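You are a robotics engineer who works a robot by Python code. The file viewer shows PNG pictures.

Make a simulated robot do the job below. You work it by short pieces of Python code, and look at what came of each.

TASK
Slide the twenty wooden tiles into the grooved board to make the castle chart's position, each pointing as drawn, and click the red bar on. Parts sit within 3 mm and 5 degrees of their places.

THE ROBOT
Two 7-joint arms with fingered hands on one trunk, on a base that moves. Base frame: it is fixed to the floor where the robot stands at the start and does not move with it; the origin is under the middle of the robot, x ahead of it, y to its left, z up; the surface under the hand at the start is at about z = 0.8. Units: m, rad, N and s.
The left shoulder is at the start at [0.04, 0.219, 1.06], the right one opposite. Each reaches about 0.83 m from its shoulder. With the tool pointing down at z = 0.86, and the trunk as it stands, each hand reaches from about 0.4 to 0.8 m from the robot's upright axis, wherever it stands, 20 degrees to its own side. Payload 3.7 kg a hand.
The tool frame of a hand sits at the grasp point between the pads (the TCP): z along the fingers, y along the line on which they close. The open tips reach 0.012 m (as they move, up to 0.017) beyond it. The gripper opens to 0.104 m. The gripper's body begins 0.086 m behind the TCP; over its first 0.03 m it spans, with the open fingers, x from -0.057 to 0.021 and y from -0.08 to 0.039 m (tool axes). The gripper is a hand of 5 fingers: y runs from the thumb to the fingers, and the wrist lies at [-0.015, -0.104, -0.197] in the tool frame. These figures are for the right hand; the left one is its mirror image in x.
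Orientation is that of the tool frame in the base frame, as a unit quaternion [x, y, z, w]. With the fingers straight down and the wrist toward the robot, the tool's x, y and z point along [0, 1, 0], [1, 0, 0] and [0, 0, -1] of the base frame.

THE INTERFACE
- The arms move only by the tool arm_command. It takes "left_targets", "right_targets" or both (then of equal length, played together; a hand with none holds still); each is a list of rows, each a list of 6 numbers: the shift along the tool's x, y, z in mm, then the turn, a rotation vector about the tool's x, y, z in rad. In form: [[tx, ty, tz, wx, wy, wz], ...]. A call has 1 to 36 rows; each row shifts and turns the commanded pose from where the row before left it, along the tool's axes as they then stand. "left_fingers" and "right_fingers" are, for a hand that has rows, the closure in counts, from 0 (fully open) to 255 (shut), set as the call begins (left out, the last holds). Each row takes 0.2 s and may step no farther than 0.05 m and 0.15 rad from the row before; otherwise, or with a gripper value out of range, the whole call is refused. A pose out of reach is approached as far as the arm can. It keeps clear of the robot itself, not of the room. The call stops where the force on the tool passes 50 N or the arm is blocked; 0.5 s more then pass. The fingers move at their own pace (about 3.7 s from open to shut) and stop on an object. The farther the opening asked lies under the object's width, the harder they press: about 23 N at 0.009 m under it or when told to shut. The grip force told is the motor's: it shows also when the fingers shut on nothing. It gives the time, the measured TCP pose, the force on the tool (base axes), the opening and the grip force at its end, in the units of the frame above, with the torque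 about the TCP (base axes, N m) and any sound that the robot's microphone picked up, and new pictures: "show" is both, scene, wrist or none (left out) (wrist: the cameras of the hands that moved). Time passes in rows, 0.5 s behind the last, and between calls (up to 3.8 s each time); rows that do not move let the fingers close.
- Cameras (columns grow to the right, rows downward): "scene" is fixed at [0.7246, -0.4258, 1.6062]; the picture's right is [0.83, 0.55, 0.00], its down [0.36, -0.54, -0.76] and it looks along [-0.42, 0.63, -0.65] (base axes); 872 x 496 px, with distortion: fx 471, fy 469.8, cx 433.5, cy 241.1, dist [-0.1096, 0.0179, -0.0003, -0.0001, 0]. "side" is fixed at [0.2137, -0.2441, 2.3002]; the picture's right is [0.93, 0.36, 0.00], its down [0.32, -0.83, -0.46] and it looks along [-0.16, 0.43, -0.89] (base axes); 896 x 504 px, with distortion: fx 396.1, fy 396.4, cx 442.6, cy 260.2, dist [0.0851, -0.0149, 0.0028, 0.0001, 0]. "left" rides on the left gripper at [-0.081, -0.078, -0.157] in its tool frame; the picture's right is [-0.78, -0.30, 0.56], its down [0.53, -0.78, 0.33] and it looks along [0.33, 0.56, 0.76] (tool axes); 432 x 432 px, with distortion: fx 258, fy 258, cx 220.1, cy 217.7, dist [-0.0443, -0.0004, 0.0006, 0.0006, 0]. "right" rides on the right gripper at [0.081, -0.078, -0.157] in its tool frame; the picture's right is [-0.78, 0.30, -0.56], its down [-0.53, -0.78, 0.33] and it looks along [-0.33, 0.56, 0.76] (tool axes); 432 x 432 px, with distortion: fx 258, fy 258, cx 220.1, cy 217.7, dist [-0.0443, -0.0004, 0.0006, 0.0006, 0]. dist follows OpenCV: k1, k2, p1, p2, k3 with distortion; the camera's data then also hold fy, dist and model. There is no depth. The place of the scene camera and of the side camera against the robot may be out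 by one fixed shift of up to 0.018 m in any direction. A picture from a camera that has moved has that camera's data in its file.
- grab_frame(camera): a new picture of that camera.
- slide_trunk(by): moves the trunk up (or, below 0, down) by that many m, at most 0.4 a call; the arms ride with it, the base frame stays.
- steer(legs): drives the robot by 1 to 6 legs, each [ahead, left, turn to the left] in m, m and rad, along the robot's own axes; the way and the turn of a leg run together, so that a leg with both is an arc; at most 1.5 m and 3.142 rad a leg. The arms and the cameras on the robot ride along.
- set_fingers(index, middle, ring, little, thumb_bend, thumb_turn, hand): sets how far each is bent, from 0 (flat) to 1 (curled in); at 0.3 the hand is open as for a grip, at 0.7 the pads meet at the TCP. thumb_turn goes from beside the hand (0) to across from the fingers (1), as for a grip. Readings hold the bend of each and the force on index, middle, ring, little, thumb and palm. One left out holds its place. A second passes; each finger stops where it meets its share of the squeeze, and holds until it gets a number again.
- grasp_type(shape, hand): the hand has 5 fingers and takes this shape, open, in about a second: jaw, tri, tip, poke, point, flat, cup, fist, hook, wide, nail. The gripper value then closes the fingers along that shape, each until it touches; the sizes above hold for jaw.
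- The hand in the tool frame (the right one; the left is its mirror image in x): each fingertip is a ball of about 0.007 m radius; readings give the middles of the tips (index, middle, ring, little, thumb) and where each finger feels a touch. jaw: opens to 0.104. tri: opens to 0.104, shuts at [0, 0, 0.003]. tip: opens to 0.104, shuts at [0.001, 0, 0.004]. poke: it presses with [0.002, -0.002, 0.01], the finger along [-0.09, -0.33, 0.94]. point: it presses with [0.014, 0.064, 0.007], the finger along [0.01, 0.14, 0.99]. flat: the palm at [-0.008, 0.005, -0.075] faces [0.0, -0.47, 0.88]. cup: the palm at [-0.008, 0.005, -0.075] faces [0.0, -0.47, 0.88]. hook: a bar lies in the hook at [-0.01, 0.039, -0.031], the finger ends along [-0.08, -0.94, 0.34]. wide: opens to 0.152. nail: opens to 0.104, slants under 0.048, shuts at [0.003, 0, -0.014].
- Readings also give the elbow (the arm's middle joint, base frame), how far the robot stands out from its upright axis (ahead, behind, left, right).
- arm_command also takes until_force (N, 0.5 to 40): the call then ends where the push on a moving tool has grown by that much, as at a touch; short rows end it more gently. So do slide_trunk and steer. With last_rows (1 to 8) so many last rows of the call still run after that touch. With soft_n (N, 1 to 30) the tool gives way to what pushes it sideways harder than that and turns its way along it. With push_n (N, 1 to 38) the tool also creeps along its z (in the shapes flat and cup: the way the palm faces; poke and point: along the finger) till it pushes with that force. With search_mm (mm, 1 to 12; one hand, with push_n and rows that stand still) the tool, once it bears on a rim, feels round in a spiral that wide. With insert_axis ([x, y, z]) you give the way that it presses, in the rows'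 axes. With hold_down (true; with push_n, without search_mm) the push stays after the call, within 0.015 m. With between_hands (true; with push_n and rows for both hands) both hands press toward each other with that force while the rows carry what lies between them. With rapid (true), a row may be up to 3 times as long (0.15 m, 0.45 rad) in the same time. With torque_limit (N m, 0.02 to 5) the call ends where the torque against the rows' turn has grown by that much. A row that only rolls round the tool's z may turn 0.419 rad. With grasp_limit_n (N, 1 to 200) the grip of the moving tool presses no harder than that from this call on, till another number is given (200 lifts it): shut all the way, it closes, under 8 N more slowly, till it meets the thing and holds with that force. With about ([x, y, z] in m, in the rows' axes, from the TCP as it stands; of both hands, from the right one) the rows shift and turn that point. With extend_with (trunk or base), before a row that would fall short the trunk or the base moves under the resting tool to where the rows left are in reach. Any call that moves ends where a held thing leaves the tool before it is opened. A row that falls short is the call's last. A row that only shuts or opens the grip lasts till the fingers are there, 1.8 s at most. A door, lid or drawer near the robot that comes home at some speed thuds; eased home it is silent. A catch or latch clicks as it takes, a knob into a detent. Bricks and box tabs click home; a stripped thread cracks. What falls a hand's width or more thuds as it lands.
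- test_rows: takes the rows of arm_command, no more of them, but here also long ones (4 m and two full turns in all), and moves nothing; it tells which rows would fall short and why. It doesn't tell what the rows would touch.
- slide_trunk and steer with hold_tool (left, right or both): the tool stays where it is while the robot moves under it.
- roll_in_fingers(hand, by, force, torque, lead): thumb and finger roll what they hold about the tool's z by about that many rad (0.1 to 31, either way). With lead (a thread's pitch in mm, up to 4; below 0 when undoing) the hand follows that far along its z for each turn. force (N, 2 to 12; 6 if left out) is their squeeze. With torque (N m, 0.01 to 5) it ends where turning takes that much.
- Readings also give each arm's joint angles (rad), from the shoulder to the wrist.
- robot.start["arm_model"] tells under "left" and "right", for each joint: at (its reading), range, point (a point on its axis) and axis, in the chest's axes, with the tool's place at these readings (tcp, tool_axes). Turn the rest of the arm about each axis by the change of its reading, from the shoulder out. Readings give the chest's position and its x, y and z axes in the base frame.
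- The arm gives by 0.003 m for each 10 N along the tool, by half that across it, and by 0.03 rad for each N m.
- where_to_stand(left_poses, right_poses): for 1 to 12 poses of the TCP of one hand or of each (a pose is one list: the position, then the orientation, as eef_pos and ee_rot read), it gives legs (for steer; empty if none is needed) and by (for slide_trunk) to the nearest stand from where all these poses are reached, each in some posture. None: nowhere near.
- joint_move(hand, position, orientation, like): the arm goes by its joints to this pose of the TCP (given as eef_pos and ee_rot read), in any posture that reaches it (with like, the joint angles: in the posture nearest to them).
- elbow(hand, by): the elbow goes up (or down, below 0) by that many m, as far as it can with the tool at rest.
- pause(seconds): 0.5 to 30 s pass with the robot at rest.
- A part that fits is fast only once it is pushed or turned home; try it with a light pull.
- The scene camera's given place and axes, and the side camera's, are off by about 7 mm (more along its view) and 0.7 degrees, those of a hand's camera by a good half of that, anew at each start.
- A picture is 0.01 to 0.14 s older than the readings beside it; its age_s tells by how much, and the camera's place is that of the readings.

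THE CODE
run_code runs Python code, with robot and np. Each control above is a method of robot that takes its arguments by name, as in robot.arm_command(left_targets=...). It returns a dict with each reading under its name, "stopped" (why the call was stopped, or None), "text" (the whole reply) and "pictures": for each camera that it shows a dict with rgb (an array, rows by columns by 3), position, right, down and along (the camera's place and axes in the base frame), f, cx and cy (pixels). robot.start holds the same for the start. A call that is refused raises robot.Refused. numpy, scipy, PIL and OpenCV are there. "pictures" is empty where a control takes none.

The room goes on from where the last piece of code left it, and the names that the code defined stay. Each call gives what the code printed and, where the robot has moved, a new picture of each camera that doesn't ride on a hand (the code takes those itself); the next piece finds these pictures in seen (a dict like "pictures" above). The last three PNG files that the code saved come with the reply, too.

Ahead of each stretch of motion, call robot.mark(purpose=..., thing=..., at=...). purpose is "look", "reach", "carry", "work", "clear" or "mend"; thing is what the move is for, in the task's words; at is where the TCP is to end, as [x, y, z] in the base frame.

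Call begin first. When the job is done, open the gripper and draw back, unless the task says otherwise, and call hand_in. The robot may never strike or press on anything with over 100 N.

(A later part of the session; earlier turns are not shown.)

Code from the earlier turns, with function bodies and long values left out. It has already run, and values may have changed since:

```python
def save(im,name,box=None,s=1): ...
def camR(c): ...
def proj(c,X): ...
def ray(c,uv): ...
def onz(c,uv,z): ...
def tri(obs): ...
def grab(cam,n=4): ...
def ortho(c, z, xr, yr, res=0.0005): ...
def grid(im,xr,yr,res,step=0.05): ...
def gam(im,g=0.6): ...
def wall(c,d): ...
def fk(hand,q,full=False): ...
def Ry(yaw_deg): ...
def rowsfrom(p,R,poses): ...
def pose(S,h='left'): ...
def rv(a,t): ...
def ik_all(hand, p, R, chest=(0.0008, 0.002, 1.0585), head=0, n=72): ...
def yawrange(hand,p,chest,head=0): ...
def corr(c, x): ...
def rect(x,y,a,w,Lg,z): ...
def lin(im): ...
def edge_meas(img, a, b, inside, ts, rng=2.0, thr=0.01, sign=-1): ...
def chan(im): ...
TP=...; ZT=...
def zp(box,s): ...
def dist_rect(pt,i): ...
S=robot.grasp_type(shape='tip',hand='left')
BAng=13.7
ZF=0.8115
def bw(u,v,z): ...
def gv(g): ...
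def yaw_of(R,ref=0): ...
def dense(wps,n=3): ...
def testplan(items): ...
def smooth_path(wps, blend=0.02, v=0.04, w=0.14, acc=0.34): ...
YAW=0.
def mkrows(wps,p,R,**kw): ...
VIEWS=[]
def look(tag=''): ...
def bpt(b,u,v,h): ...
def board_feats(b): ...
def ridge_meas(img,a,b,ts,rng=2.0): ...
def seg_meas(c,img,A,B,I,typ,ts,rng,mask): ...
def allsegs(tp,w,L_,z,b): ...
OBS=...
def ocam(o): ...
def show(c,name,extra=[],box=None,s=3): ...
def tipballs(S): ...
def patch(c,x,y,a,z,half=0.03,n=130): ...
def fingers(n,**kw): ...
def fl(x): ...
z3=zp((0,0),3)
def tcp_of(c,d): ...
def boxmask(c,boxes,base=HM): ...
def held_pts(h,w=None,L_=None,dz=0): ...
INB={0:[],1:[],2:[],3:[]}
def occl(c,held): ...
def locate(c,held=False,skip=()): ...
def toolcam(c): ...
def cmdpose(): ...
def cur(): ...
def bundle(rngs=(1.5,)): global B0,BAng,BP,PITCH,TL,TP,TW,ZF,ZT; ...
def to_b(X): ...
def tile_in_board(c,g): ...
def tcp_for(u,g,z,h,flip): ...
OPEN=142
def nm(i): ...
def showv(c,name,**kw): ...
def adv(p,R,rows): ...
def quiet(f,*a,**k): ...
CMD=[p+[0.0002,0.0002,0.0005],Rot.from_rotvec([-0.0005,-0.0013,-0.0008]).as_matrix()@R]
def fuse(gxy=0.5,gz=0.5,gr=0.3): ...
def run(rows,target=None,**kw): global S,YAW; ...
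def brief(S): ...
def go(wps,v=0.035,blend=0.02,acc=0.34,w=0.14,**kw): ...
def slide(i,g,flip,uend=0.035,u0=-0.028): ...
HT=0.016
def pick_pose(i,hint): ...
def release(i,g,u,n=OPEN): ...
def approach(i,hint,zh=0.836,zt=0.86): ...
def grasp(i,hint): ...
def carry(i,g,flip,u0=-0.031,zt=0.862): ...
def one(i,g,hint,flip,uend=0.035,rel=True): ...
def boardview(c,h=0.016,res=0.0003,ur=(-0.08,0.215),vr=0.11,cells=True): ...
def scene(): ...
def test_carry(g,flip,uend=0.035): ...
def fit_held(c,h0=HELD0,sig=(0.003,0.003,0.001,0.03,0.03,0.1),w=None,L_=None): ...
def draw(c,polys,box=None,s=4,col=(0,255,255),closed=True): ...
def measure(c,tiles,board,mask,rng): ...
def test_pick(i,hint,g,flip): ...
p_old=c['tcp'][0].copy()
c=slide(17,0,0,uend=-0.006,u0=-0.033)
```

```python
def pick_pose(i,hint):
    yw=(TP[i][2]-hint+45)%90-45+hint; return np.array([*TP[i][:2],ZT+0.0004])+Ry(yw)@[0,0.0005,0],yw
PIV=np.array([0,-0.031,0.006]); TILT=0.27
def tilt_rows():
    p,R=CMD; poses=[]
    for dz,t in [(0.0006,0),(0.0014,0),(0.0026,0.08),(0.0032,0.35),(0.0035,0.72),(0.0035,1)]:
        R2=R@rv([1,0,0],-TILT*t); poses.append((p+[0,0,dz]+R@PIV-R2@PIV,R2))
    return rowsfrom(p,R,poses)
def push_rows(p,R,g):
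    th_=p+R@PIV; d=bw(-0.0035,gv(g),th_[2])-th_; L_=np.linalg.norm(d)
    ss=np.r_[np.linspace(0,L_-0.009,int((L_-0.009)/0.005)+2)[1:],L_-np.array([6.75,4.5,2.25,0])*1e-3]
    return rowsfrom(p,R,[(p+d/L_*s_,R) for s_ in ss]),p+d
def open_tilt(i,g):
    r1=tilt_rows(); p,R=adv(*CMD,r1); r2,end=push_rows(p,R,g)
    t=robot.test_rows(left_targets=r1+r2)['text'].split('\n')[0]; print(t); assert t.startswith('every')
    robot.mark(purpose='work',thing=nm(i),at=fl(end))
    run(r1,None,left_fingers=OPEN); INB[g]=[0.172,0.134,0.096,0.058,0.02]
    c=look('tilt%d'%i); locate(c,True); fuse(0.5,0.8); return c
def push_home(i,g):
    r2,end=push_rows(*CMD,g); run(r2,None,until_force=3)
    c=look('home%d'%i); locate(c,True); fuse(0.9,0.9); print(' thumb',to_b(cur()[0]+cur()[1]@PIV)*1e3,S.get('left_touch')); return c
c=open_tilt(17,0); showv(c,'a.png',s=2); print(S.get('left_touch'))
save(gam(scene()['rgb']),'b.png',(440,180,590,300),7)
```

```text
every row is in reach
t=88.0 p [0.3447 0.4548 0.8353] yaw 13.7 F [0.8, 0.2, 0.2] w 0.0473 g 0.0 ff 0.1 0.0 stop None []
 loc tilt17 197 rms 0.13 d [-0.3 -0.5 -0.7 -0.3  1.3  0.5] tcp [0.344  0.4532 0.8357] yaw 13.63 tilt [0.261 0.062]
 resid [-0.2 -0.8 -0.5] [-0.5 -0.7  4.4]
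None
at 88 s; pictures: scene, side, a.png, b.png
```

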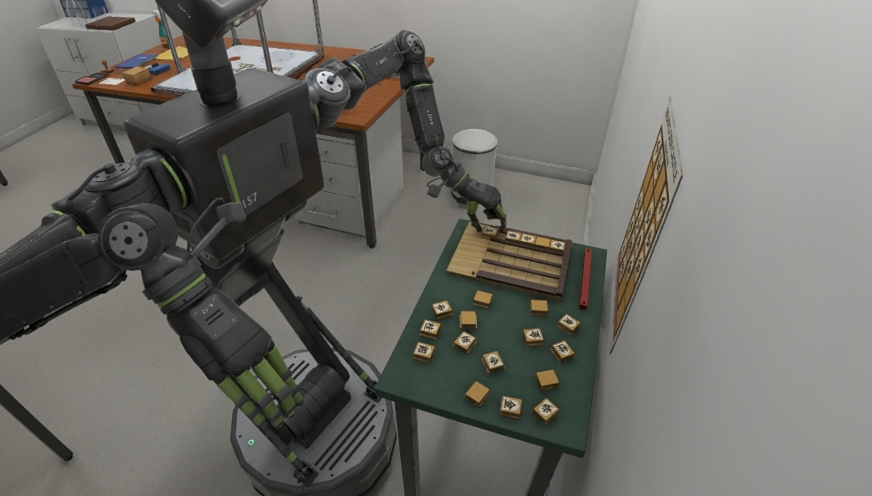

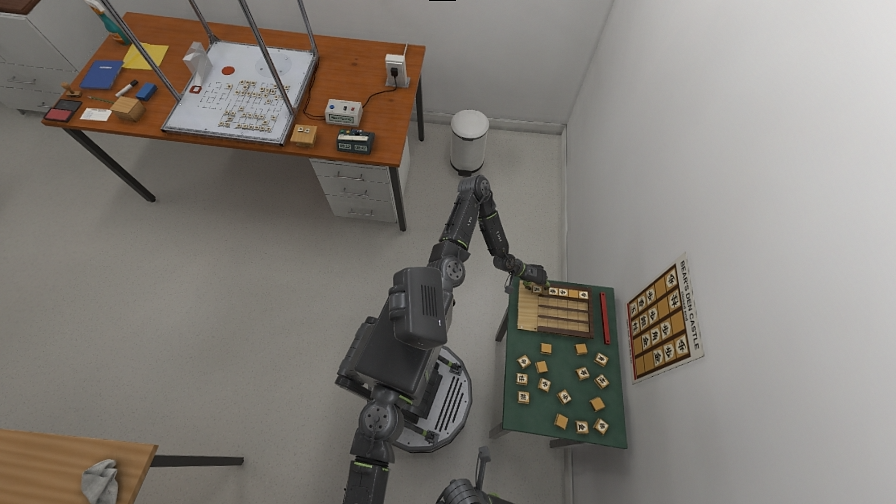

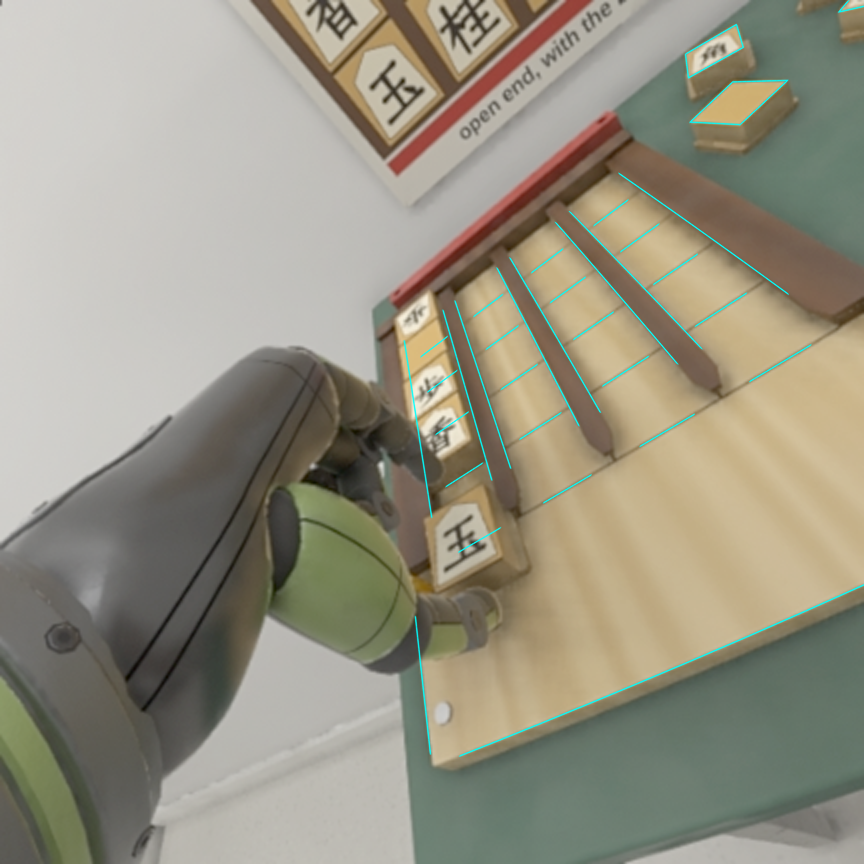

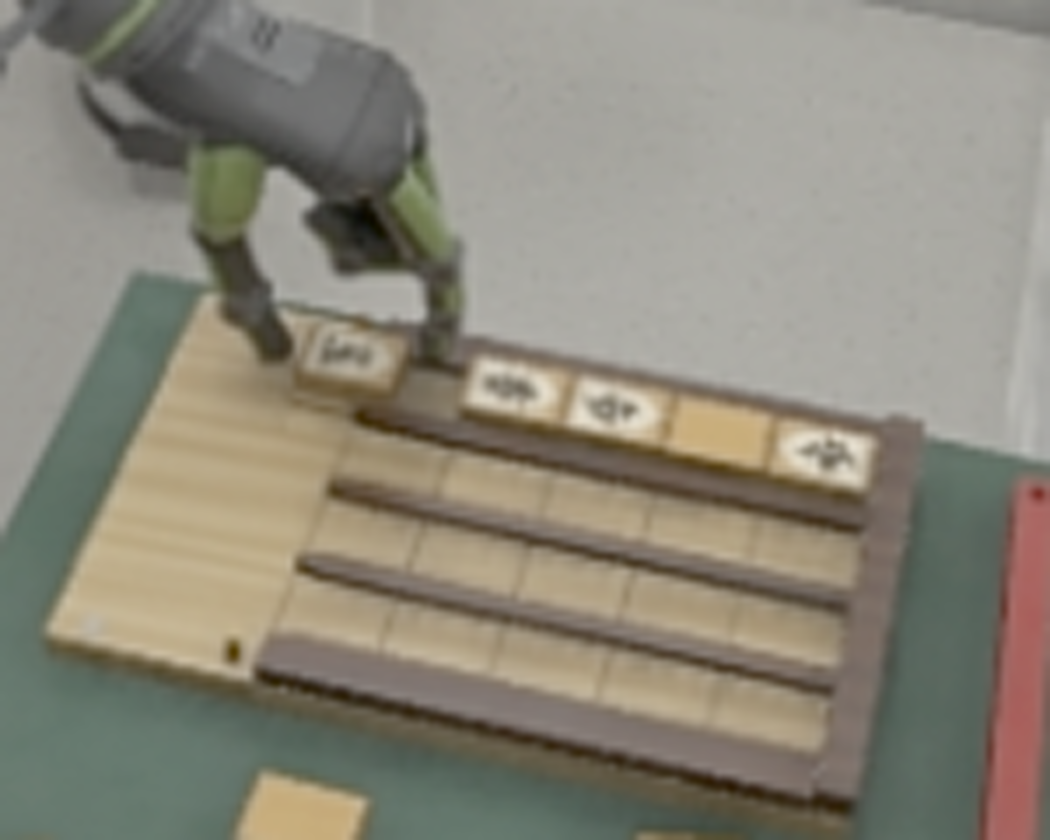

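```python
c=push_home(17,0); showv(c,'a.png',s=2)
save(np.hstack([boardview(scene()),boardview(ocam(c['o']))]),'b.png')
```

```text
t=90.1 p [0.3757 0.4628 0.8356] yaw 13.6 F [-1.1, -0.5, -0.1] w 0.0476 g 0.1 ff 0.1 1.3 stop None []
 loc home17 198 rms 0.13 d [ 0.5 -0.1 -0.1 -0.3  0.1 -2. ] tcp [0.3748 0.4607 0.8356] yaw 13.52 tilt [0.259 0.062]
 resid [-1.3  0.  -0.3] [0.6 1.6 1.7]
 thumb [-4.7622 64.612  12.519 ] [None, None, None, None, [0.0001, -0.0251, 0.0055]]
at 90 s; pictures: scene, side, a.png, b.png
```

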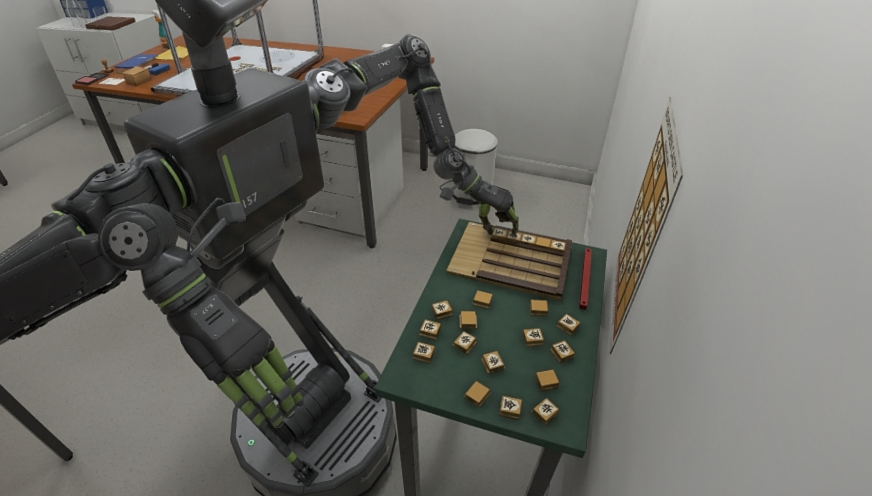

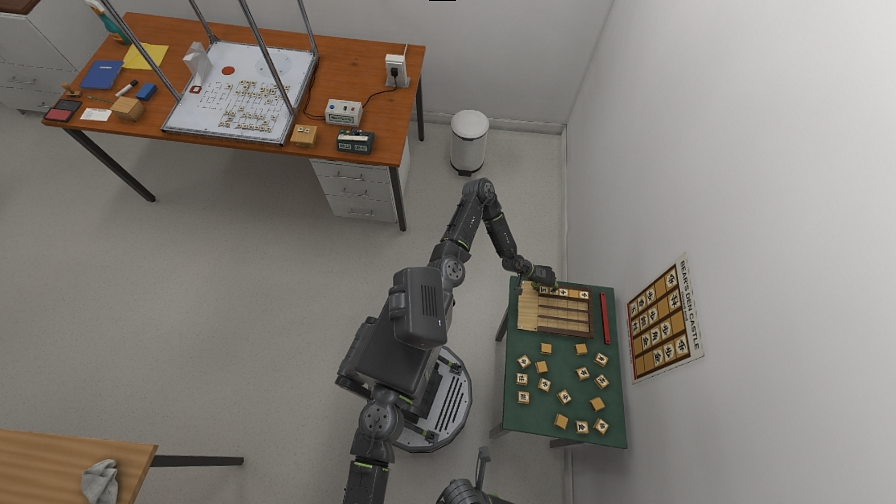

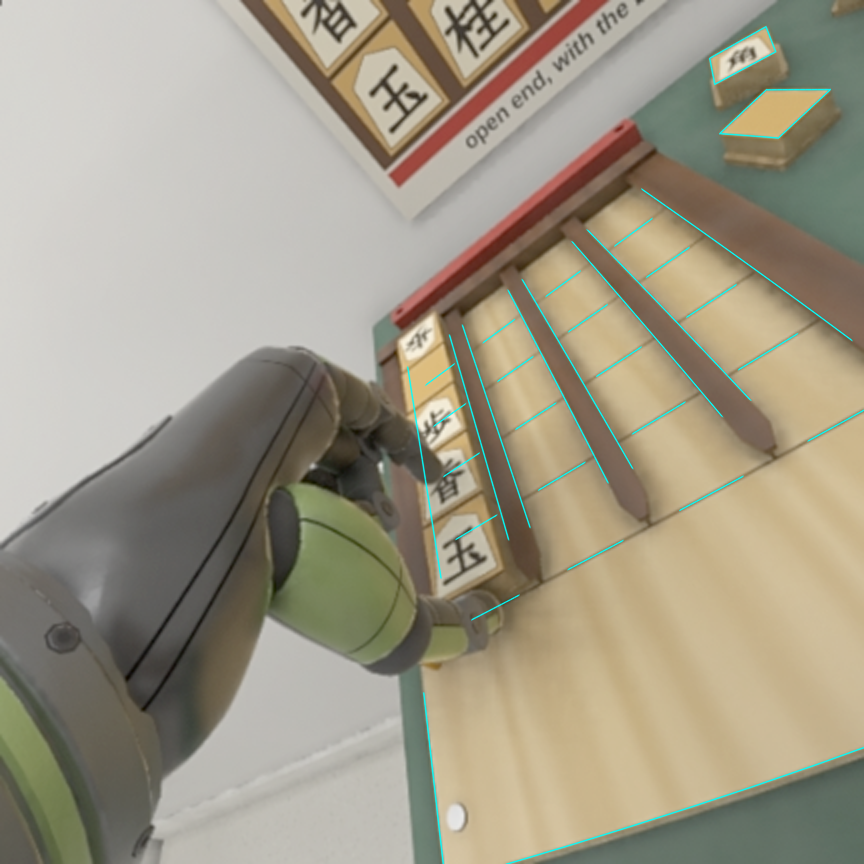

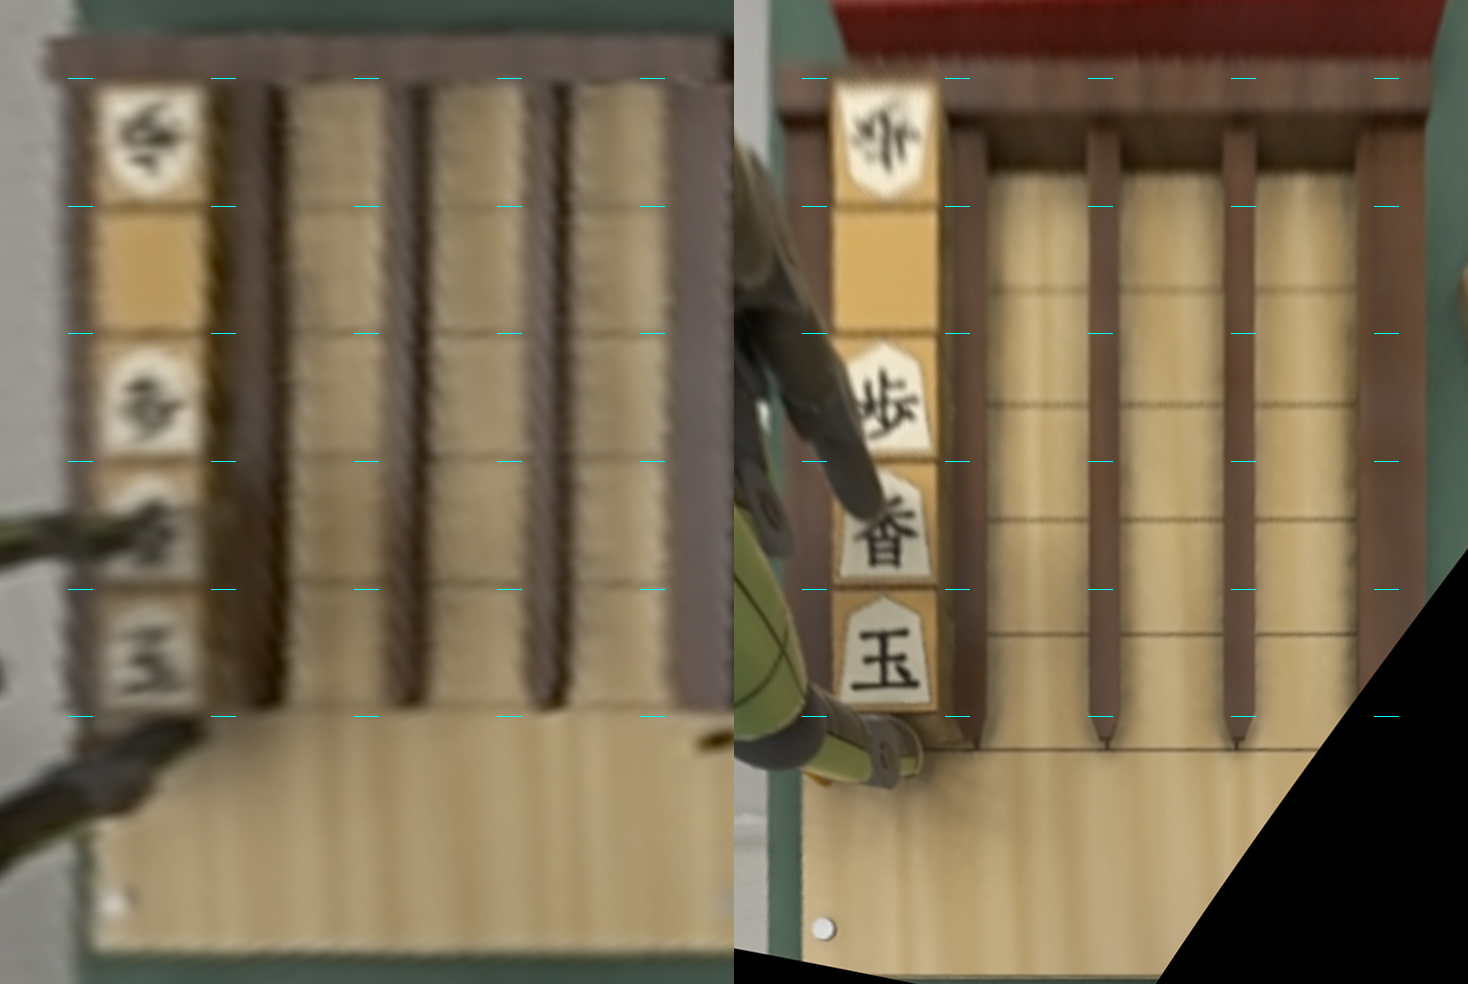

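```python
V={v['tag']:v for v in VIEWS}
def vc(tag): quiet(locate,V[tag],tag[:2] not in('ho','at')); return ocam(V[tag]['o'])
z2=zp((0,0),2)
X,e=tri([(vc('hover8'),z3(656,238)),(vc('at8'),z3(588,137)),(vc('hover13'),z3(379,329))]); print(X,e,X@[np.cos(np.radians(13.4)),np.sin(np.radians(13.4)),0])
X,e=tri([(vc('at8'),z3(150,667)),(vc('apron8'),z3(487,150)),(vc('tilt17'),z2(408,207))]); print(X,e,X@[np.cos(np.radians(13.4)),np.sin(np.radians(13.4)),0])
def approach(i,hint,zh=0.836,zt=0.86):
    q,yw=pick_pose(i,hint); p,R=CMD; y0=yaw_of(R,YAW)
    if R[2,2]>-0.99: p=p+bw(-0.008,0,0)-bw(0,0,0); z0=zt+0.012
    else: z0=zt+0.005
    robot.mark(purpose='reach',thing=nm(i),at=fl(q))
    go([[p[0],p[1],z0,y0],[q[0],q[1],zt,yw],[q[0],q[1],zh,yw]],blend=0.022,left_fingers=OPEN)
    assert S['stopped'] is None
    c=look('hover%d'%i); p,R=locate(c); fuse(0.7,0.8); assert np.linalg.norm(p-[q[0],q[1],zh])<0.008; return c
def carry(i,g,flip,u0=-0.032,zt=0.862):
    c=VIEWS[-1]; h=c['h']; p,R=CMD; y0=yaw_of(R,YAW)
    zs=ZF+HT+h[2]; tg=tcp_for(u0,g,zs+0.007,h,flip)
    robot.mark(purpose='carry',thing=nm(i),at=fl([tg[0],tg[1],zs]))
    go([[p[0],p[1],zt,y0],[tg[0],tg[1],zt+0.003,tg[3]],tg],blend=0.024)
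    assert S['stopped'] is None
    c=look('apron%d'%i); locate(c,True); h2=fit_held(c,h,sig=(0.001,0.001,0.0003,0.015,0.015,0.03)); b=tile_in_board(c,g); fuse(0.6,0.8)
    assert np.abs(h2-h)[:3].max()<0.0015 and np.abs(h2[3:5]).max()<0.06 and abs(b[1]-gv(g))<0.006
    return c
def one(i,g,hint,flip):
    k=len(INB[g]); uend=[0.035,0.035,0.035,0.031,-0.006][k]
    assert test_pick(i,hint,g,flip)
    cs=[approach(i,hint)]; cs.append(grasp(i,hint)); assert test_carry(g,flip)
    cs.append(carry(i,g,flip,u0=-0.034 if k==4 else -0.032)); cs.append(slide(i,g,flip,uend,u0=-0.03 if k==4 else -0.028))
    save(np.vstack([np.hstack([gam(c['rgb'],.8) for c in cs[:2]]),np.hstack([gam(c['rgb'],.8) for c in cs[2:]])]),'t%d.png'%i,s=1.2)
    assert S['stopped'] is None and abs(cs[-1]['b'][0]-uend)<0.004 and cs[-1]['b'][2]<0.018
    if k<4: release(i,g,cs[-1]['b'][0])
    else: open_tilt(i,g); push_home(i,g)
```

```text
[0.7369 0.2207 0.8371] [array([-0.2, -0.2]), array([0.4, 0.3]), array([-0.1, -0.1])] 0.7679695461101713
[0.666  0.5105 0.8363] [array([-0.7, -0.3]), array([0.4, 0.2]), array([0.1, 0.3])] 0.7661450940473628
at 90 s; pictures: none, as the robot has not moved
```

```python
one(2,1,-35,1)
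```

```text
every row is in reach
t=94.1 p [0.654  0.203  0.8362] yaw -35.2 F [-0.7, -0.1, 0.7] w 0.0467 g 0.0 ff 0.0 0.1 stop None []
 loc hover2 184 rms 0.14 d [ 0.6  1.  -0.4 -1.6 -0.6  1.8] tcp [0.6537 0.2019 0.8377] yaw -35.26 tilt [0.003 0.003]
 resid [ 4.4 -0.1  1.7] [ 2.5 -3.1 -3.5]
t=95.1 p [0.6493 0.2034 0.813 ] yaw -35.2 F [0.0, -0.7, 0.8] w 0.0467 g 0.1 ff 0.0 0.1 stop None []
t=96.6 p [0.6492 0.2037 0.8131] yaw -35.2 F [-0.05, -0.13, 0.29] w 0.0351 g 7.9 ff 6.8 6.8 stop None []
 loc grip2 162 rms 0.15 d [ 0.3  0.4 -0.1  0.4 -0.4  1.5] tcp [0.6482 0.2026 0.8133] yaw -35.25 tilt [0.003 0.003]
 resid [-1.2  0.7 -0.5] [ 2.6 -2.7 -3.4]
 held [ 0 10 16 13] rms 0.12 [ 0.6  0.5 -0.1] [-0.1 -0.3  0.4]
every row is in reach
t=101.8 p [0.3318 0.4067 0.8298] yaw -165.7 F [-0.3, -0.6, -1.5] w 0.035 g 8.0 ff 6.8 6.8 stop None []
 loc apron2 85 rms 0.15 d [ 0.9  0.3 -0.7 -0.7 -0.4  0.1] tcp [0.3322 0.4068 0.8303] yaw -165.69 tilt [-0.003  0.002]
 held [ 0 10 12 14] rms 0.26 [-0.2  0.3 -0.1] [-0.4 -0.2  0.2]
 tile u -31.0 dv 1.0 top 21.4 dyaw 0.3 tilt [-0.6  0.2]
 resid [ 0.7  0.5 -1.5] [1.8 2.6 3.2]
t=105.3 p [0.3966 0.422  0.8242] yaw -165.7 F [-0.5, 0.5, 1.1] w 0.0354 g 8.1 ff 8.9 6.7 stop None []
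 loc in2 46 rms 0.08 d [ 0.4  1.  -0.7 -0.3  0.2 -0.6] tcp [0.3964 0.4213 0.8249] yaw -165.65 tilt [-0.005  0.002]
 held [ 0 10 16 13] rms 0.18 [ 0.1  0.4 -0.1] [-0.9 -0.1 -0.2]
 tile u 34.7 dv -0.5 top 16.0 dyaw 0.8 tilt [-1.2  0. ]
 resid [-0.2 -0.2 -0.5] [2.2 5.  6.7]
t=107.0 p [0.3954 0.4211 0.8264] yaw -165.7 F [0.5, 0.8, -0.4] w 0.0457 g 0.2 ff 0.0 0.0 stop None []
 resid [-0.2 -0.7 -0.8] [-0.5  2.3  6. ]
at 107 s; pictures: scene, side, t2.png
```

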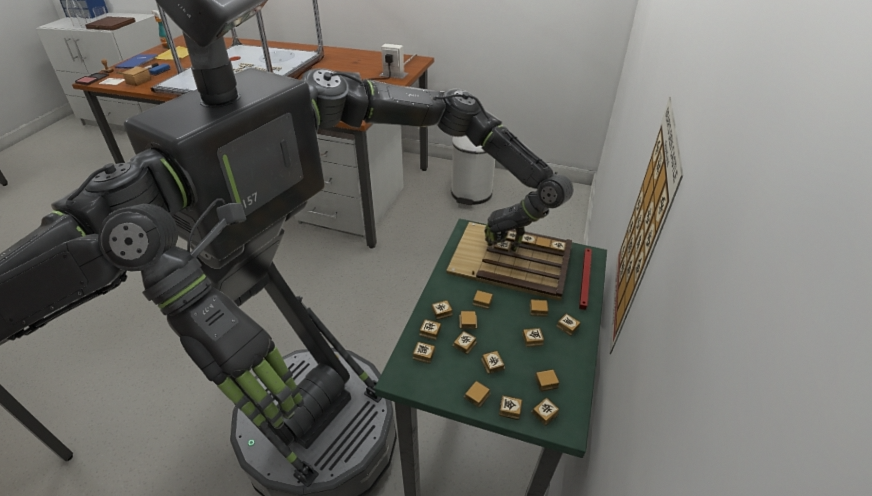

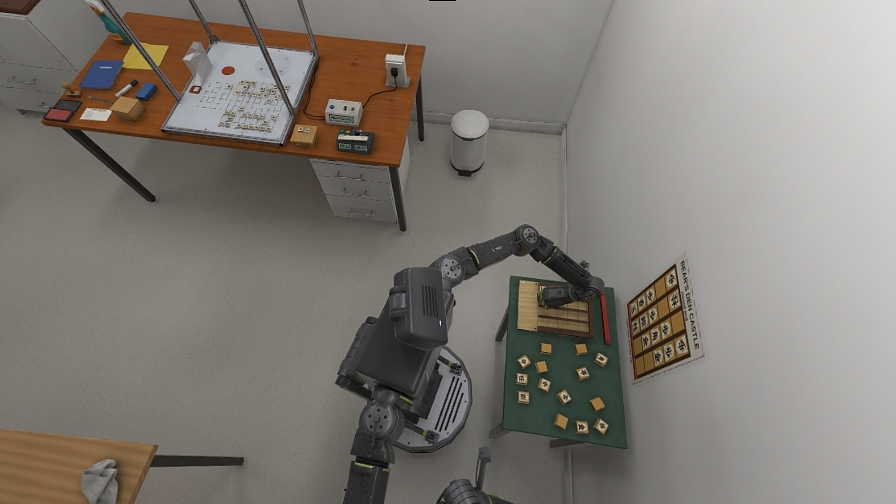

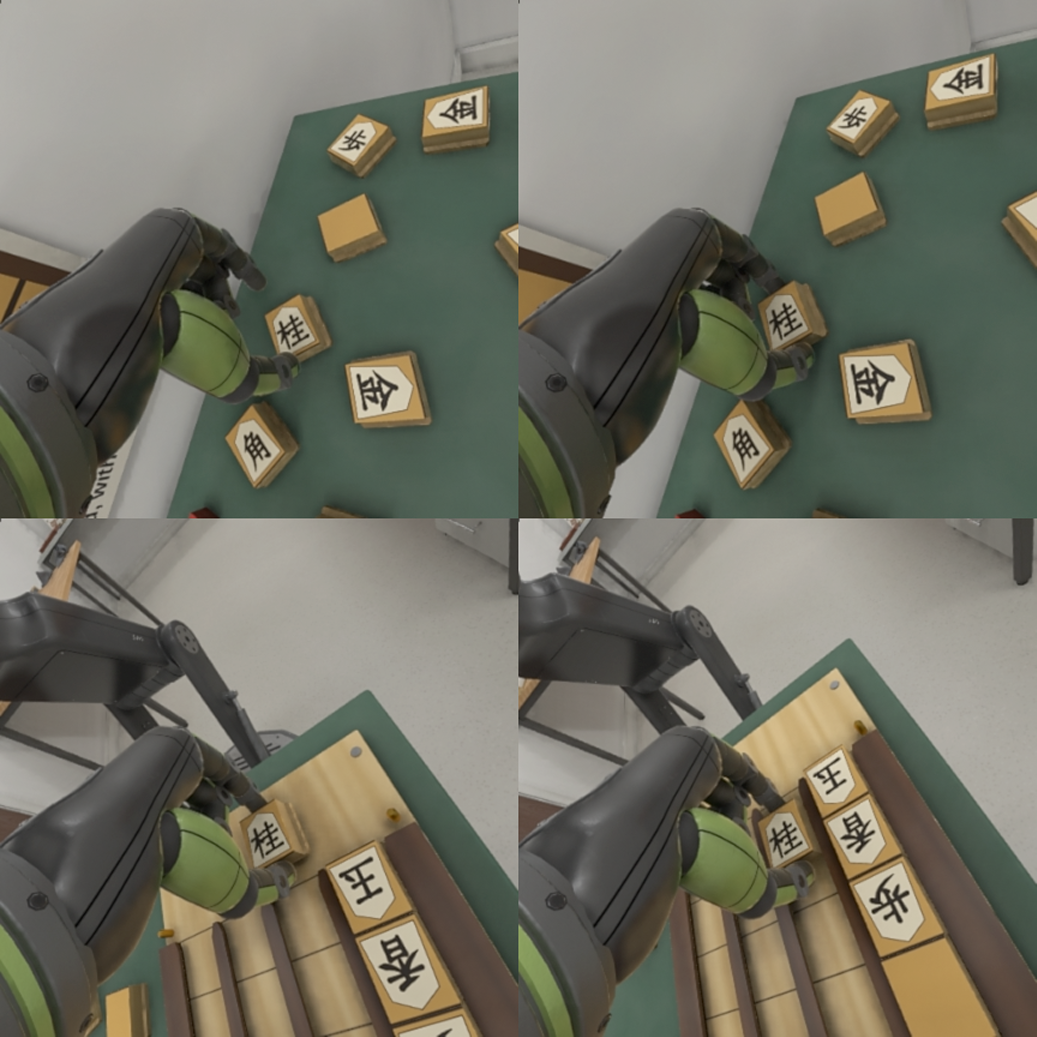

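```python
V={v['tag']:v for v in VIEWS}
OBS+= [V['hover2']['o'],V['apron2']['o'],V['tilt17']['o']]
p_old=cur()[0].copy(); bundle(); locate(VIEWS[-1],True); CMD[0]+=cur()[0]-p_old
one(11,1,-95,0)
one(18,1,53,0)
```

```text
tile 0.0312592780638995 0.03618366940623488 0.8129870091601394 left [ 0.0017 -0.     -0.0046  0.0002 -0.0023 -0.0019] +- [0.001  0.0007 0.0012 0.0009 0.0008 0.0011]
{'x': 0.3672, 'y': 0.3923, 'a': 13.7744, 'zf': 0.8088, 'hr': 0.0079, 'pitch': 0.0429, 'rw': 0.0098, 'cell': 0.0383, 'apr': 0.0749, 'hw': 0.1018}
[(851, 0.2), (540, 0.29), (655, 0.18), (654, 0.18), (510, 0.25), (525, 0.29), (390, 0.18), (284, 0.2), (169, 0.08), (217, 0.15), (358, 0.18), (190, 0.14), (52, 0.15), (158, 0.2), (184, 0.15), (85, 0.14), (197, 0.13)]
 loc rel2 47 rms 0.08 d [ 0.2 -0.5 -0.2  1.   0.1 -0.6] tcp [0.396  0.4204 0.8273] yaw -165.57 tilt [-0.004  0.   ]
every row is in reach
t=111.4 p [0.5468 0.022  0.8337] yaw -95.5 F [0.3, 0.2, -0.1] w 0.0463 g 0.0 ff 0.1 0.1 stop None []
 loc hover11 131 rms 0.19 d [ 0.9  0.3 -0.  -1.7 -0.3 -0.3] tcp [0.5467 0.0208 0.834 ] yaw -95.52 tilt [0.003 0.006]
 resid [ 0.4  1.9 -2. ] [ 6.2 -3.4 -0.2]
t=112.4 p [0.5455 0.0187 0.814 ] yaw -95.5 F [0.2, 0.0, 0.0] w 0.0463 g 0.0 ff 0.0 0.0 stop None []
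t=113.9 p [0.5455 0.0191 0.8144] yaw -95.5 F [-0.02, 0.3, 0.07] w 0.0313 g 8.1 ff 7.3 7.3 stop None []
 loc grip11 108 rms 0.18 d [ 0.2 -1.   0.5 -0.9 -1.1 -1.3] tcp [0.546  0.0183 0.8151] yaw -95.55 tilt [ 0.005 -0.003]
 resid [-0.3 -0.7  1.8] [-2.6 -4.9 -0.6]
 held [ 0  8 15 14] rms 0.14 [ 0.5 -0.2  2.2] [ 0.5 -0.6  0.1]
every row is in reach
t=118.0 p [0.3291 0.4092 0.8341] yaw 13.8 F [0.8, 0.6, 0.6] w 0.0332 g 8.2 ff 7.9 7.9 stop None []
 loc apron11 186 rms 0.12 d [-0.   0.5  0.1  1.6  1.7  1.1] tcp [0.3303 0.4075 0.8356] yaw 13.72 tilt [ 0.002 -0.002]
 held [ 0  8 16 14] rms 0.16 [-0.  -0.2  2.2] [ 0.6 -0.6 -0.9]
 tile u -32.4 dv 2.1 top 24.6 dyaw 0.8 tilt [-0.4 -0.9]
 resid [-1.1  2.4  1.6] [-1.9 -1.6 -2.5]
t=121.6 p [0.3957 0.4245 0.8253] yaw 13.1 F [0.2, -0.1, 2.3] w 0.0342 g 8.1 ff 7.9 8.5 stop None []
 loc in11 148 rms 0.14 d [ 0.2 -0.1 -0.5 -1.1  0.6  1.3] tcp [0.3966 0.4227 0.8261] yaw 13.04 tilt [-0.    -0.004]
 held [ 0  8 16 14] rms 0.13 [-0.1 -0.4  2.2] [-0.  -0.4 -0.3]
 tile u 35.3 dv 0.9 top 15.2 dyaw -0.4 tilt [ 0.1 -0.5]
 resid [ 0.3  1.1 -1.4] [-3.6  0.4  2.9]
t=124.0 p [0.3957 0.4225 0.8291] yaw 13.1 F [0.2, 0.2, -0.1] w 0.0462 g 0.1 ff 0.1 0.1 stop None []
 resid [ 0.4 -0.9 -0.2] [-1.6  0.8  2.6]
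every row is in reach
t=127.3 p [0.3746 0.1671 0.8341] yaw 52.4 F [0.5, -0.1, 0.2] w 0.0462 g 0.0 ff 0.1 0.0 stop None []
 loc hover18 348 rms 0.16 d [-0.3 -1.1  0.5 -0.3  0.   0.1] tcp [0.3746 0.1659 0.8349] yaw 52.39 tilt [-0.    -0.001]
 resid [-0.7  0.2 -1.1] [-0.9  0.5 -5.1]
t=128.3 p [0.3744 0.166  0.814 ] yaw 52.4 F [-0.4, 0.3, 0.8] w 0.0462 g 0.1 ff 0.0 0.0 stop None []
t=129.6 p [0.3744 0.1659 0.8141] yaw 52.4 F [0.09, -0.18, 0.12] w 0.0334 g 8.1 ff 7.4 7.4 stop None []
 loc grip18 319 rms 0.19 d [ 0.3 -1.3  0.1 -0.1  1.7  0.2] tcp [0.3745 0.1654 0.8141] yaw 52.42 tilt [-0.    -0.001]
 resid [-0.8 -0.3  0.7] [-0.8  0.3 -4.6]
 held [ 0  9 16 14] rms 0.10 [-0.5 -1.   1.1] [-0.5  0.1 -0.2]
every row is in reach
t=133.0 p [0.3322 0.4083 0.8334] yaw 13.8 F [0.2, 0.1, -0.5] w 0.0323 g 8.5 ff 7.5 7.5 stop None []
 loc apron18 180 rms 0.11 d [ 0.3 -0.9 -0.1 -0.6  0.4 -0.5] tcp [0.3323 0.4064 0.8342] yaw 13.64 tilt [0.003 0.003]
 held [ 0  9 16 14] rms 0.24 [-0.3 -1.2  1.1] [-1.1  0.3 -0.8]
 tile u -31.8 dv 0.2 top 24.3 dyaw 0.7 tilt [1.2 0.7]
 resid [0.4 0.1 1.2] [ 2.7 -2.8  1.9]
t=136.6 p [0.3977 0.423  0.8241] yaw 13.1 F [-0.8, 0.0, 0.8] w 0.0326 g 8.1 ff 7.7 7.7 stop None []
 loc in18 138 rms 0.15 d [ 0.6  1.2 -1.  -0.4  1.1 -1.5] tcp [0.3976 0.4217 0.8255] yaw 13.13 tilt [0.002 0.004]
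 held [ 0  9 16 14] rms 0.13 [ 0.4 -0.3  1.1] [-0.7  0.3  1. ]
 tile u 36.2 dv 0.3 top 15.6 dyaw -1.6 tilt [0.7 0.6]
 resid [ 0.3 -0.4 -0.9] [ 3.6 -2.3  3.5]
t=138.5 p [0.3974 0.4238 0.8269] yaw 13.1 F [0.9, 0.1, 0.5] w 0.0465 g 0.1 ff 0.0 0.0 stop None []
 resid [ 0.5  0.9 -1.3] [ 1.3 -1.3  2.6]
at 139 s; pictures: scene, side, t11.png, t18.png
```

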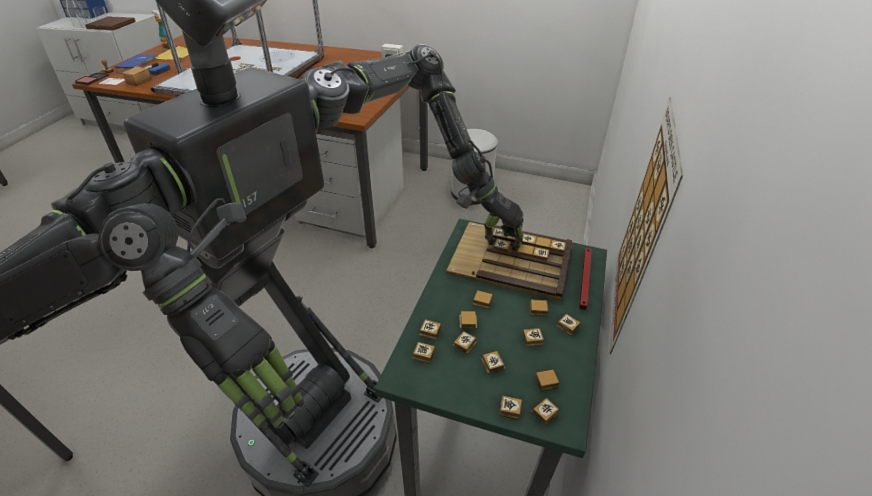

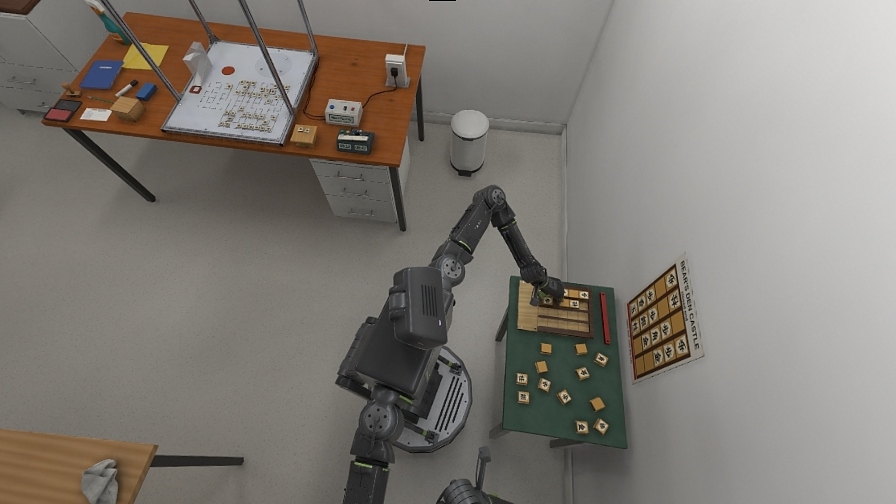

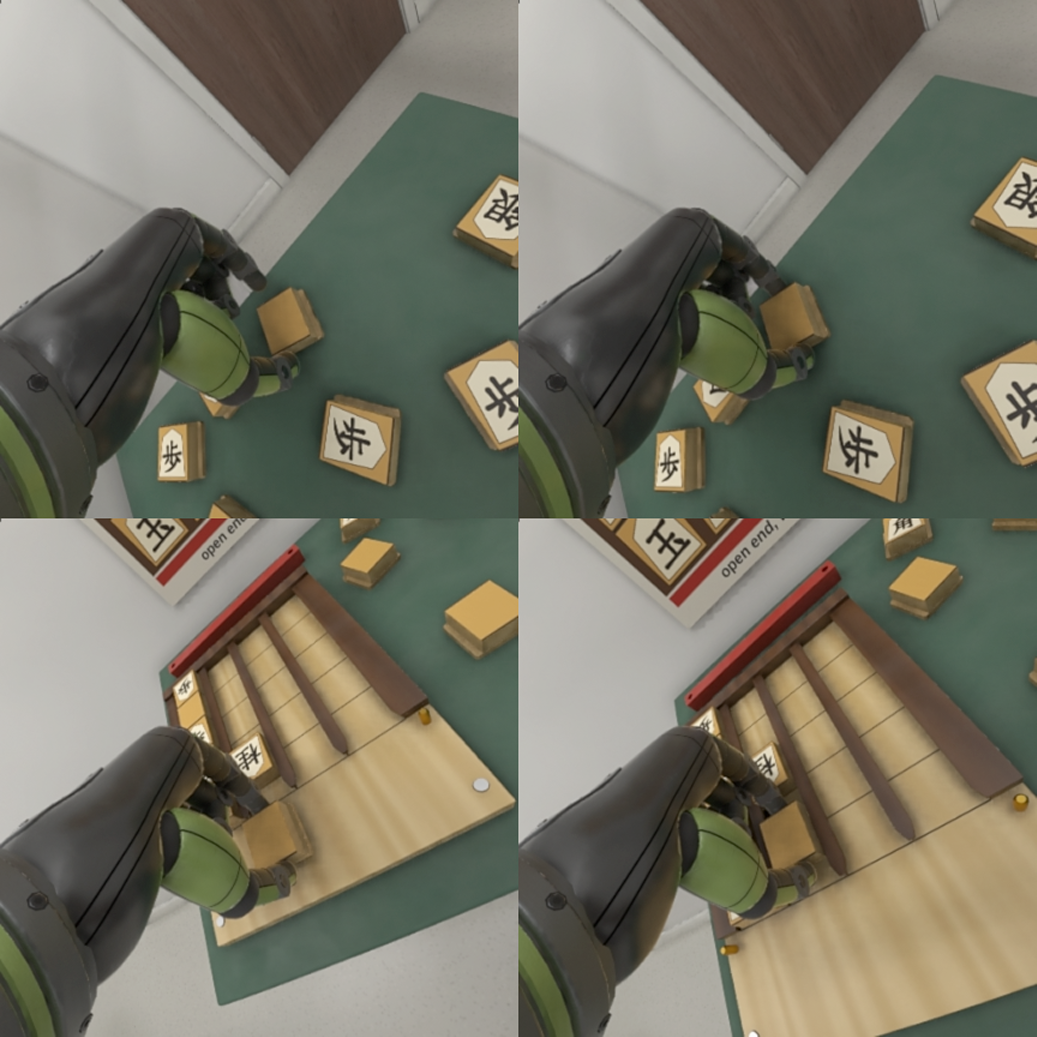

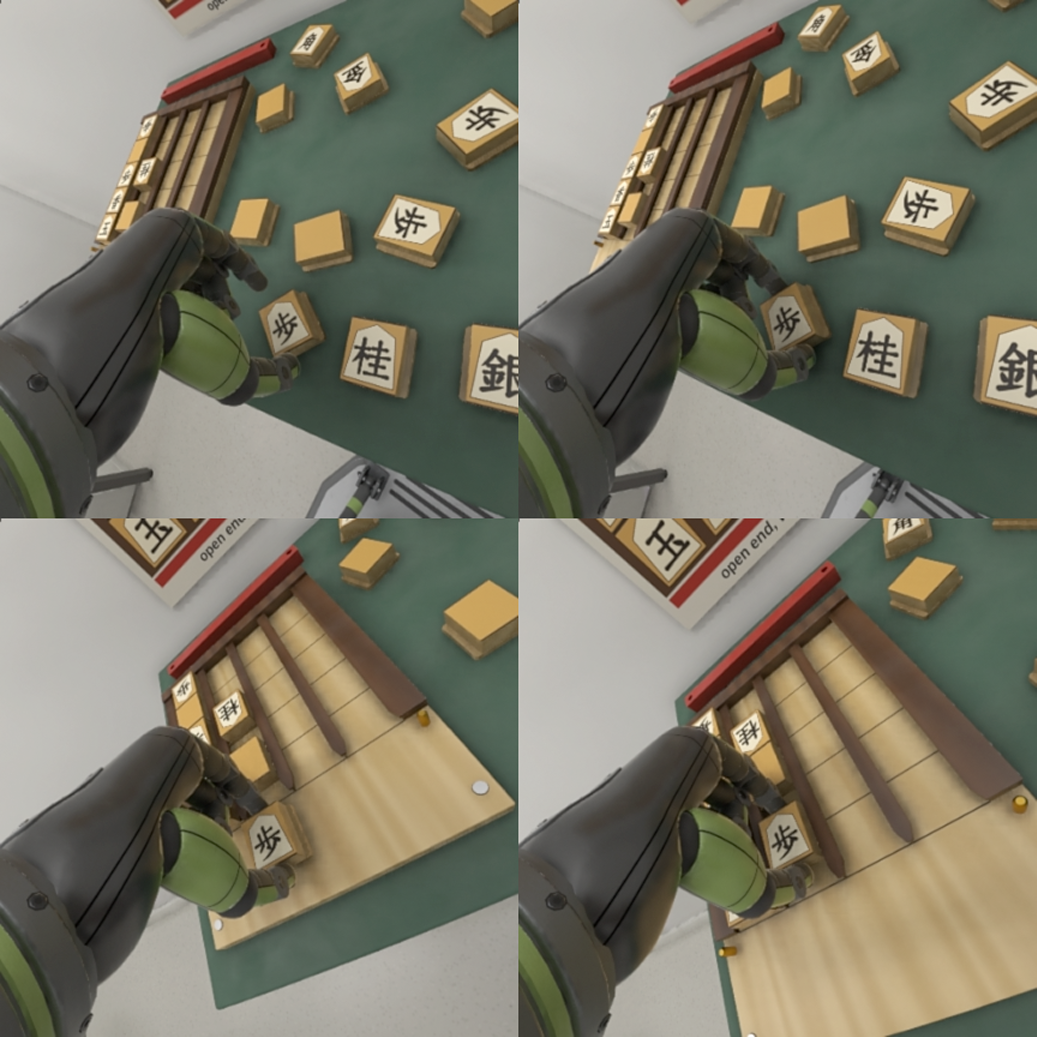

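```python
def approach(i,hint,zh=0.836,zt=0.86):
    q,yw=pick_pose(i,hint); p,R=CMD; y0=yaw_of(R,YAW)
    if R[2,2]>-0.99: p=p+bw(-0.008,0,0)-bw(0,0,0); z0=zt+0.012
    else: z0=zt+0.005
    robot.mark(purpose='reach',thing=nm(i),at=fl(q))
    go([[p[0],p[1],z0,y0],[q[0],q[1],zt,yw],[q[0],q[1],zh,yw]],blend=0.022,left_fingers=OPEN)
    assert S['stopped'] is None
    c=look('hover%d'%i); p,R=locate(c); fuse(0.6,0.55); assert np.linalg.norm(p-[q[0],q[1],zh])<0.008; return c
HT=0.0158
one(20,1,15,0)
one(19,1,14,0)
save(np.hstack([boardview(scene()),boardview(ocam(VIEWS[-1]['o']))]),'b.png',s=0.8)
```

```text
every row is in reach
t=142.6 p [0.4062 0.0489 0.8356] yaw 15.4 F [0.1, 0.2, 0.4] w 0.0465 g 0.1 ff 0.0 0.0 stop None []
 loc hover20 190 rms 0.16 d [ 0.5 -0.5  0.1 -0.4  0.4  0.4] tcp [0.4065 0.0474 0.836 ] yaw 15.35 tilt [-0.003  0.003]
 resid [-0.2  1.1 -0. ] [ 2.6  3.1 -2.2]
t=143.6 p [0.4056 0.0483 0.8144] yaw 15.4 F [0.0, 0.6, 0.9] w 0.0465 g 0.2 ff 0.0 0.0 stop None []
t=145.1 p [0.4056 0.0485 0.8145] yaw 15.4 F [-0.16, -0.02, 0.19] w 0.0327 g 7.7 ff 7.7 7.7 stop None []
 loc grip20 209 rms 0.16 d [-0.4  0.6 -1.2 -0.3 -1.  -1.2] tcp [0.4055 0.0458 0.8141] yaw 15.30 tilt [-0.004  0.003]
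 resid [-1.2 -0.6  0.7] [ 2.8  4.3 -3. ]
 held [ 0  8 16 14] rms 0.14 [ 0.4 -1.   1.1] [-0.5 -0.3 -0.2]
every row is in reach
t=148.7 p [0.3292 0.4081 0.8333] yaw 13.9 F [0.6, -1.0, 0.1] w 0.0328 g 7.4 ff 7.9 8.0 stop None []
 loc apron20 163 rms 0.11 d [ 0.8  0.1 -0.8 -0.5  0.4 -1.2] tcp [0.3291 0.4071 0.8334] yaw 13.79 tilt [-0.003 -0.   ]
 held [ 0  8 16 13] rms 0.22 [ 0.5 -1.2  1. ] [-1.1 -0.2 -0.9]
 tile u -34.7 dv 2.5 top 23.6 dyaw 0.9 tilt [1.  0.1]
 resid [-3.   1.7  0.8] [-0.1  2.7  3.2]
t=152.0 p [0.393  0.4215 0.824 ] yaw 12.9 F [-0.8, -1.5, 2.1] w 0.0315 g 8.5 ff 8.3 8.2 stop None []
 loc in20 137 rms 0.12 d [-0.3 -0.1 -0.3 -1.4 -0.  -0.8] tcp [0.393  0.4206 0.825 ] yaw 12.81 tilt [-0.002  0.   ]
 held [ 0  9 16 13] rms 0.13 [ 1.  -0.2  1. ] [-1.2 -0.  -1.1]
 tile u 31.5 dv 0.9 top 15.2 dyaw 0.2 tilt [1.1 0.3]
 resid [-0.5  0.2 -1.1] [ 0.1  2.4 -1.1]
t=154.4 p [0.3928 0.4203 0.8289] yaw 12.9 F [-0.9, -0.1, -0.7] w 0.0467 g 0.0 ff 0.0 0.1 stop None []
 resid [ 0.5 -1.5 -0.5] [ 0.9  2.6 -0.3]
every row is in reach
t=158.2 p [0.3829 0.1031 0.836 ] yaw 14.0 F [0.9, -0.8, 0.3] w 0.0467 g 0.0 ff 0.1 0.0 stop None []
 loc hover19 248 rms 0.16 d [-0.5 -0.2 -0.5  0.4 -0.1  1.3] tcp [0.3827 0.1005 0.8367] yaw 13.86 tilt [-0.003  0.002]
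 resid [-2.1 -3.8  0.7] [ 2.1  3.  -4.9]
t=159.2 p [0.3844 0.1077 0.8137] yaw 14.0 F [0.8, 0.0, 0.5] w 0.0467 g 0.1 ff 0.0 0.0 stop None []
t=160.7 p [0.3842 0.1076 0.814 ] yaw 14.0 F [-0.2, 0.08, 0.03] w 0.0328 g 8.0 ff 8.0 8.0 stop None []
 loc grip19 248 rms 0.17 d [ 1.   0.3  0.2 -0.5 -0.2  0.2] tcp [0.3858 0.1055 0.8142] yaw 13.87 tilt [-0.002  0.002]
 resid [1.  1.2 0.8] [ 2.3  2.4 -4.8]
 held [ 0  9 16 15] rms 0.12 [-0.9 -0.7  1.2] [-0.5 -0.2 -0.3]
every row is in reach
t=163.8 p [0.3272 0.4103 0.8312] yaw 13.8 F [0.2, 0.5, 0.7] w 0.0329 g 7.7 ff 7.8 7.8 stop None []
 loc apron19 162 rms 0.11 d [ 0.9 -0.4  0.  -0.9  1.3 -0.2] tcp [0.3288 0.4092 0.8318] yaw 13.80 tilt [0.003 0.002]
 held [ 0  9 16 14] rms 0.16 [-1.  -0.8  1.1] [-1.1 -0.  -1.1]
 tile u -34.2 dv 3.1 top 21.9 dyaw 1.1 tilt [1.2 0.3]
 resid [-0.8  3.  -0.9] [ 1.5 -3.5  5.3]
t=165.7 p [0.3556 0.4149 0.8251] yaw 12.9 F [-0.3, -0.9, 0.7] w 0.0331 g 8.5 ff 8.0 8.5 stop None []
 loc in19 158 rms 0.19 d [-0.2  0.  -0.2 -1.8  0.1 -0.7] tcp [0.357 0.414 0.825] yaw 12.90 tilt [0.003 0.002]
 held [ 0  9 16 14] rms 0.16 [-1.  -0.8  1.1] [-1.2  0.3 -0.6]
 tile u -5.5 dv 1.0 top 15.0 dyaw -0.2 tilt [1.3 0.6]
 resid [ 0.1  1.1 -1.3] [ 1.6 -2.5  3.7]
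every row is in reach
t=168.3 p [0.3537 0.4142 0.8347] yaw 12.9 F [-0.5, -0.6, 0.1] w 0.0462 g 0.1 ff 0.0 0.1 stop None []
 loc tilt19 218 rms 0.14 d [-0.6  1.2 -1.  -0.2  0.4 -0.1] tcp [0.3532 0.4127 0.835 ] yaw 12.85 tilt [0.258 0.058]
 resid [-1.1 -0.  -1.5] [-1.9  2.7  1.4]
t=171.0 p [0.387  0.4193 0.8343] yaw 12.9 F [-1.7, 0.0, 0.4] w 0.0471 g 0.1 ff 0.0 1.8 stop None []
 loc home19 170 rms 0.12 d [-0.   0.4 -1.  -1.6  0.2 -0.3] tcp [0.3857 0.4185 0.8358] yaw 12.82 tilt [0.257 0.057]
 resid [-0.6 -0.1  0.5] [-1.6  3.5  0.6]
 thumb [-4.1779 21.4906 13.0774] [None, None, None, None, [-0.0003, -0.0263, 0.0039]]
at 171 s; pictures: scene, side, t20.png, t19.png, b.png
```

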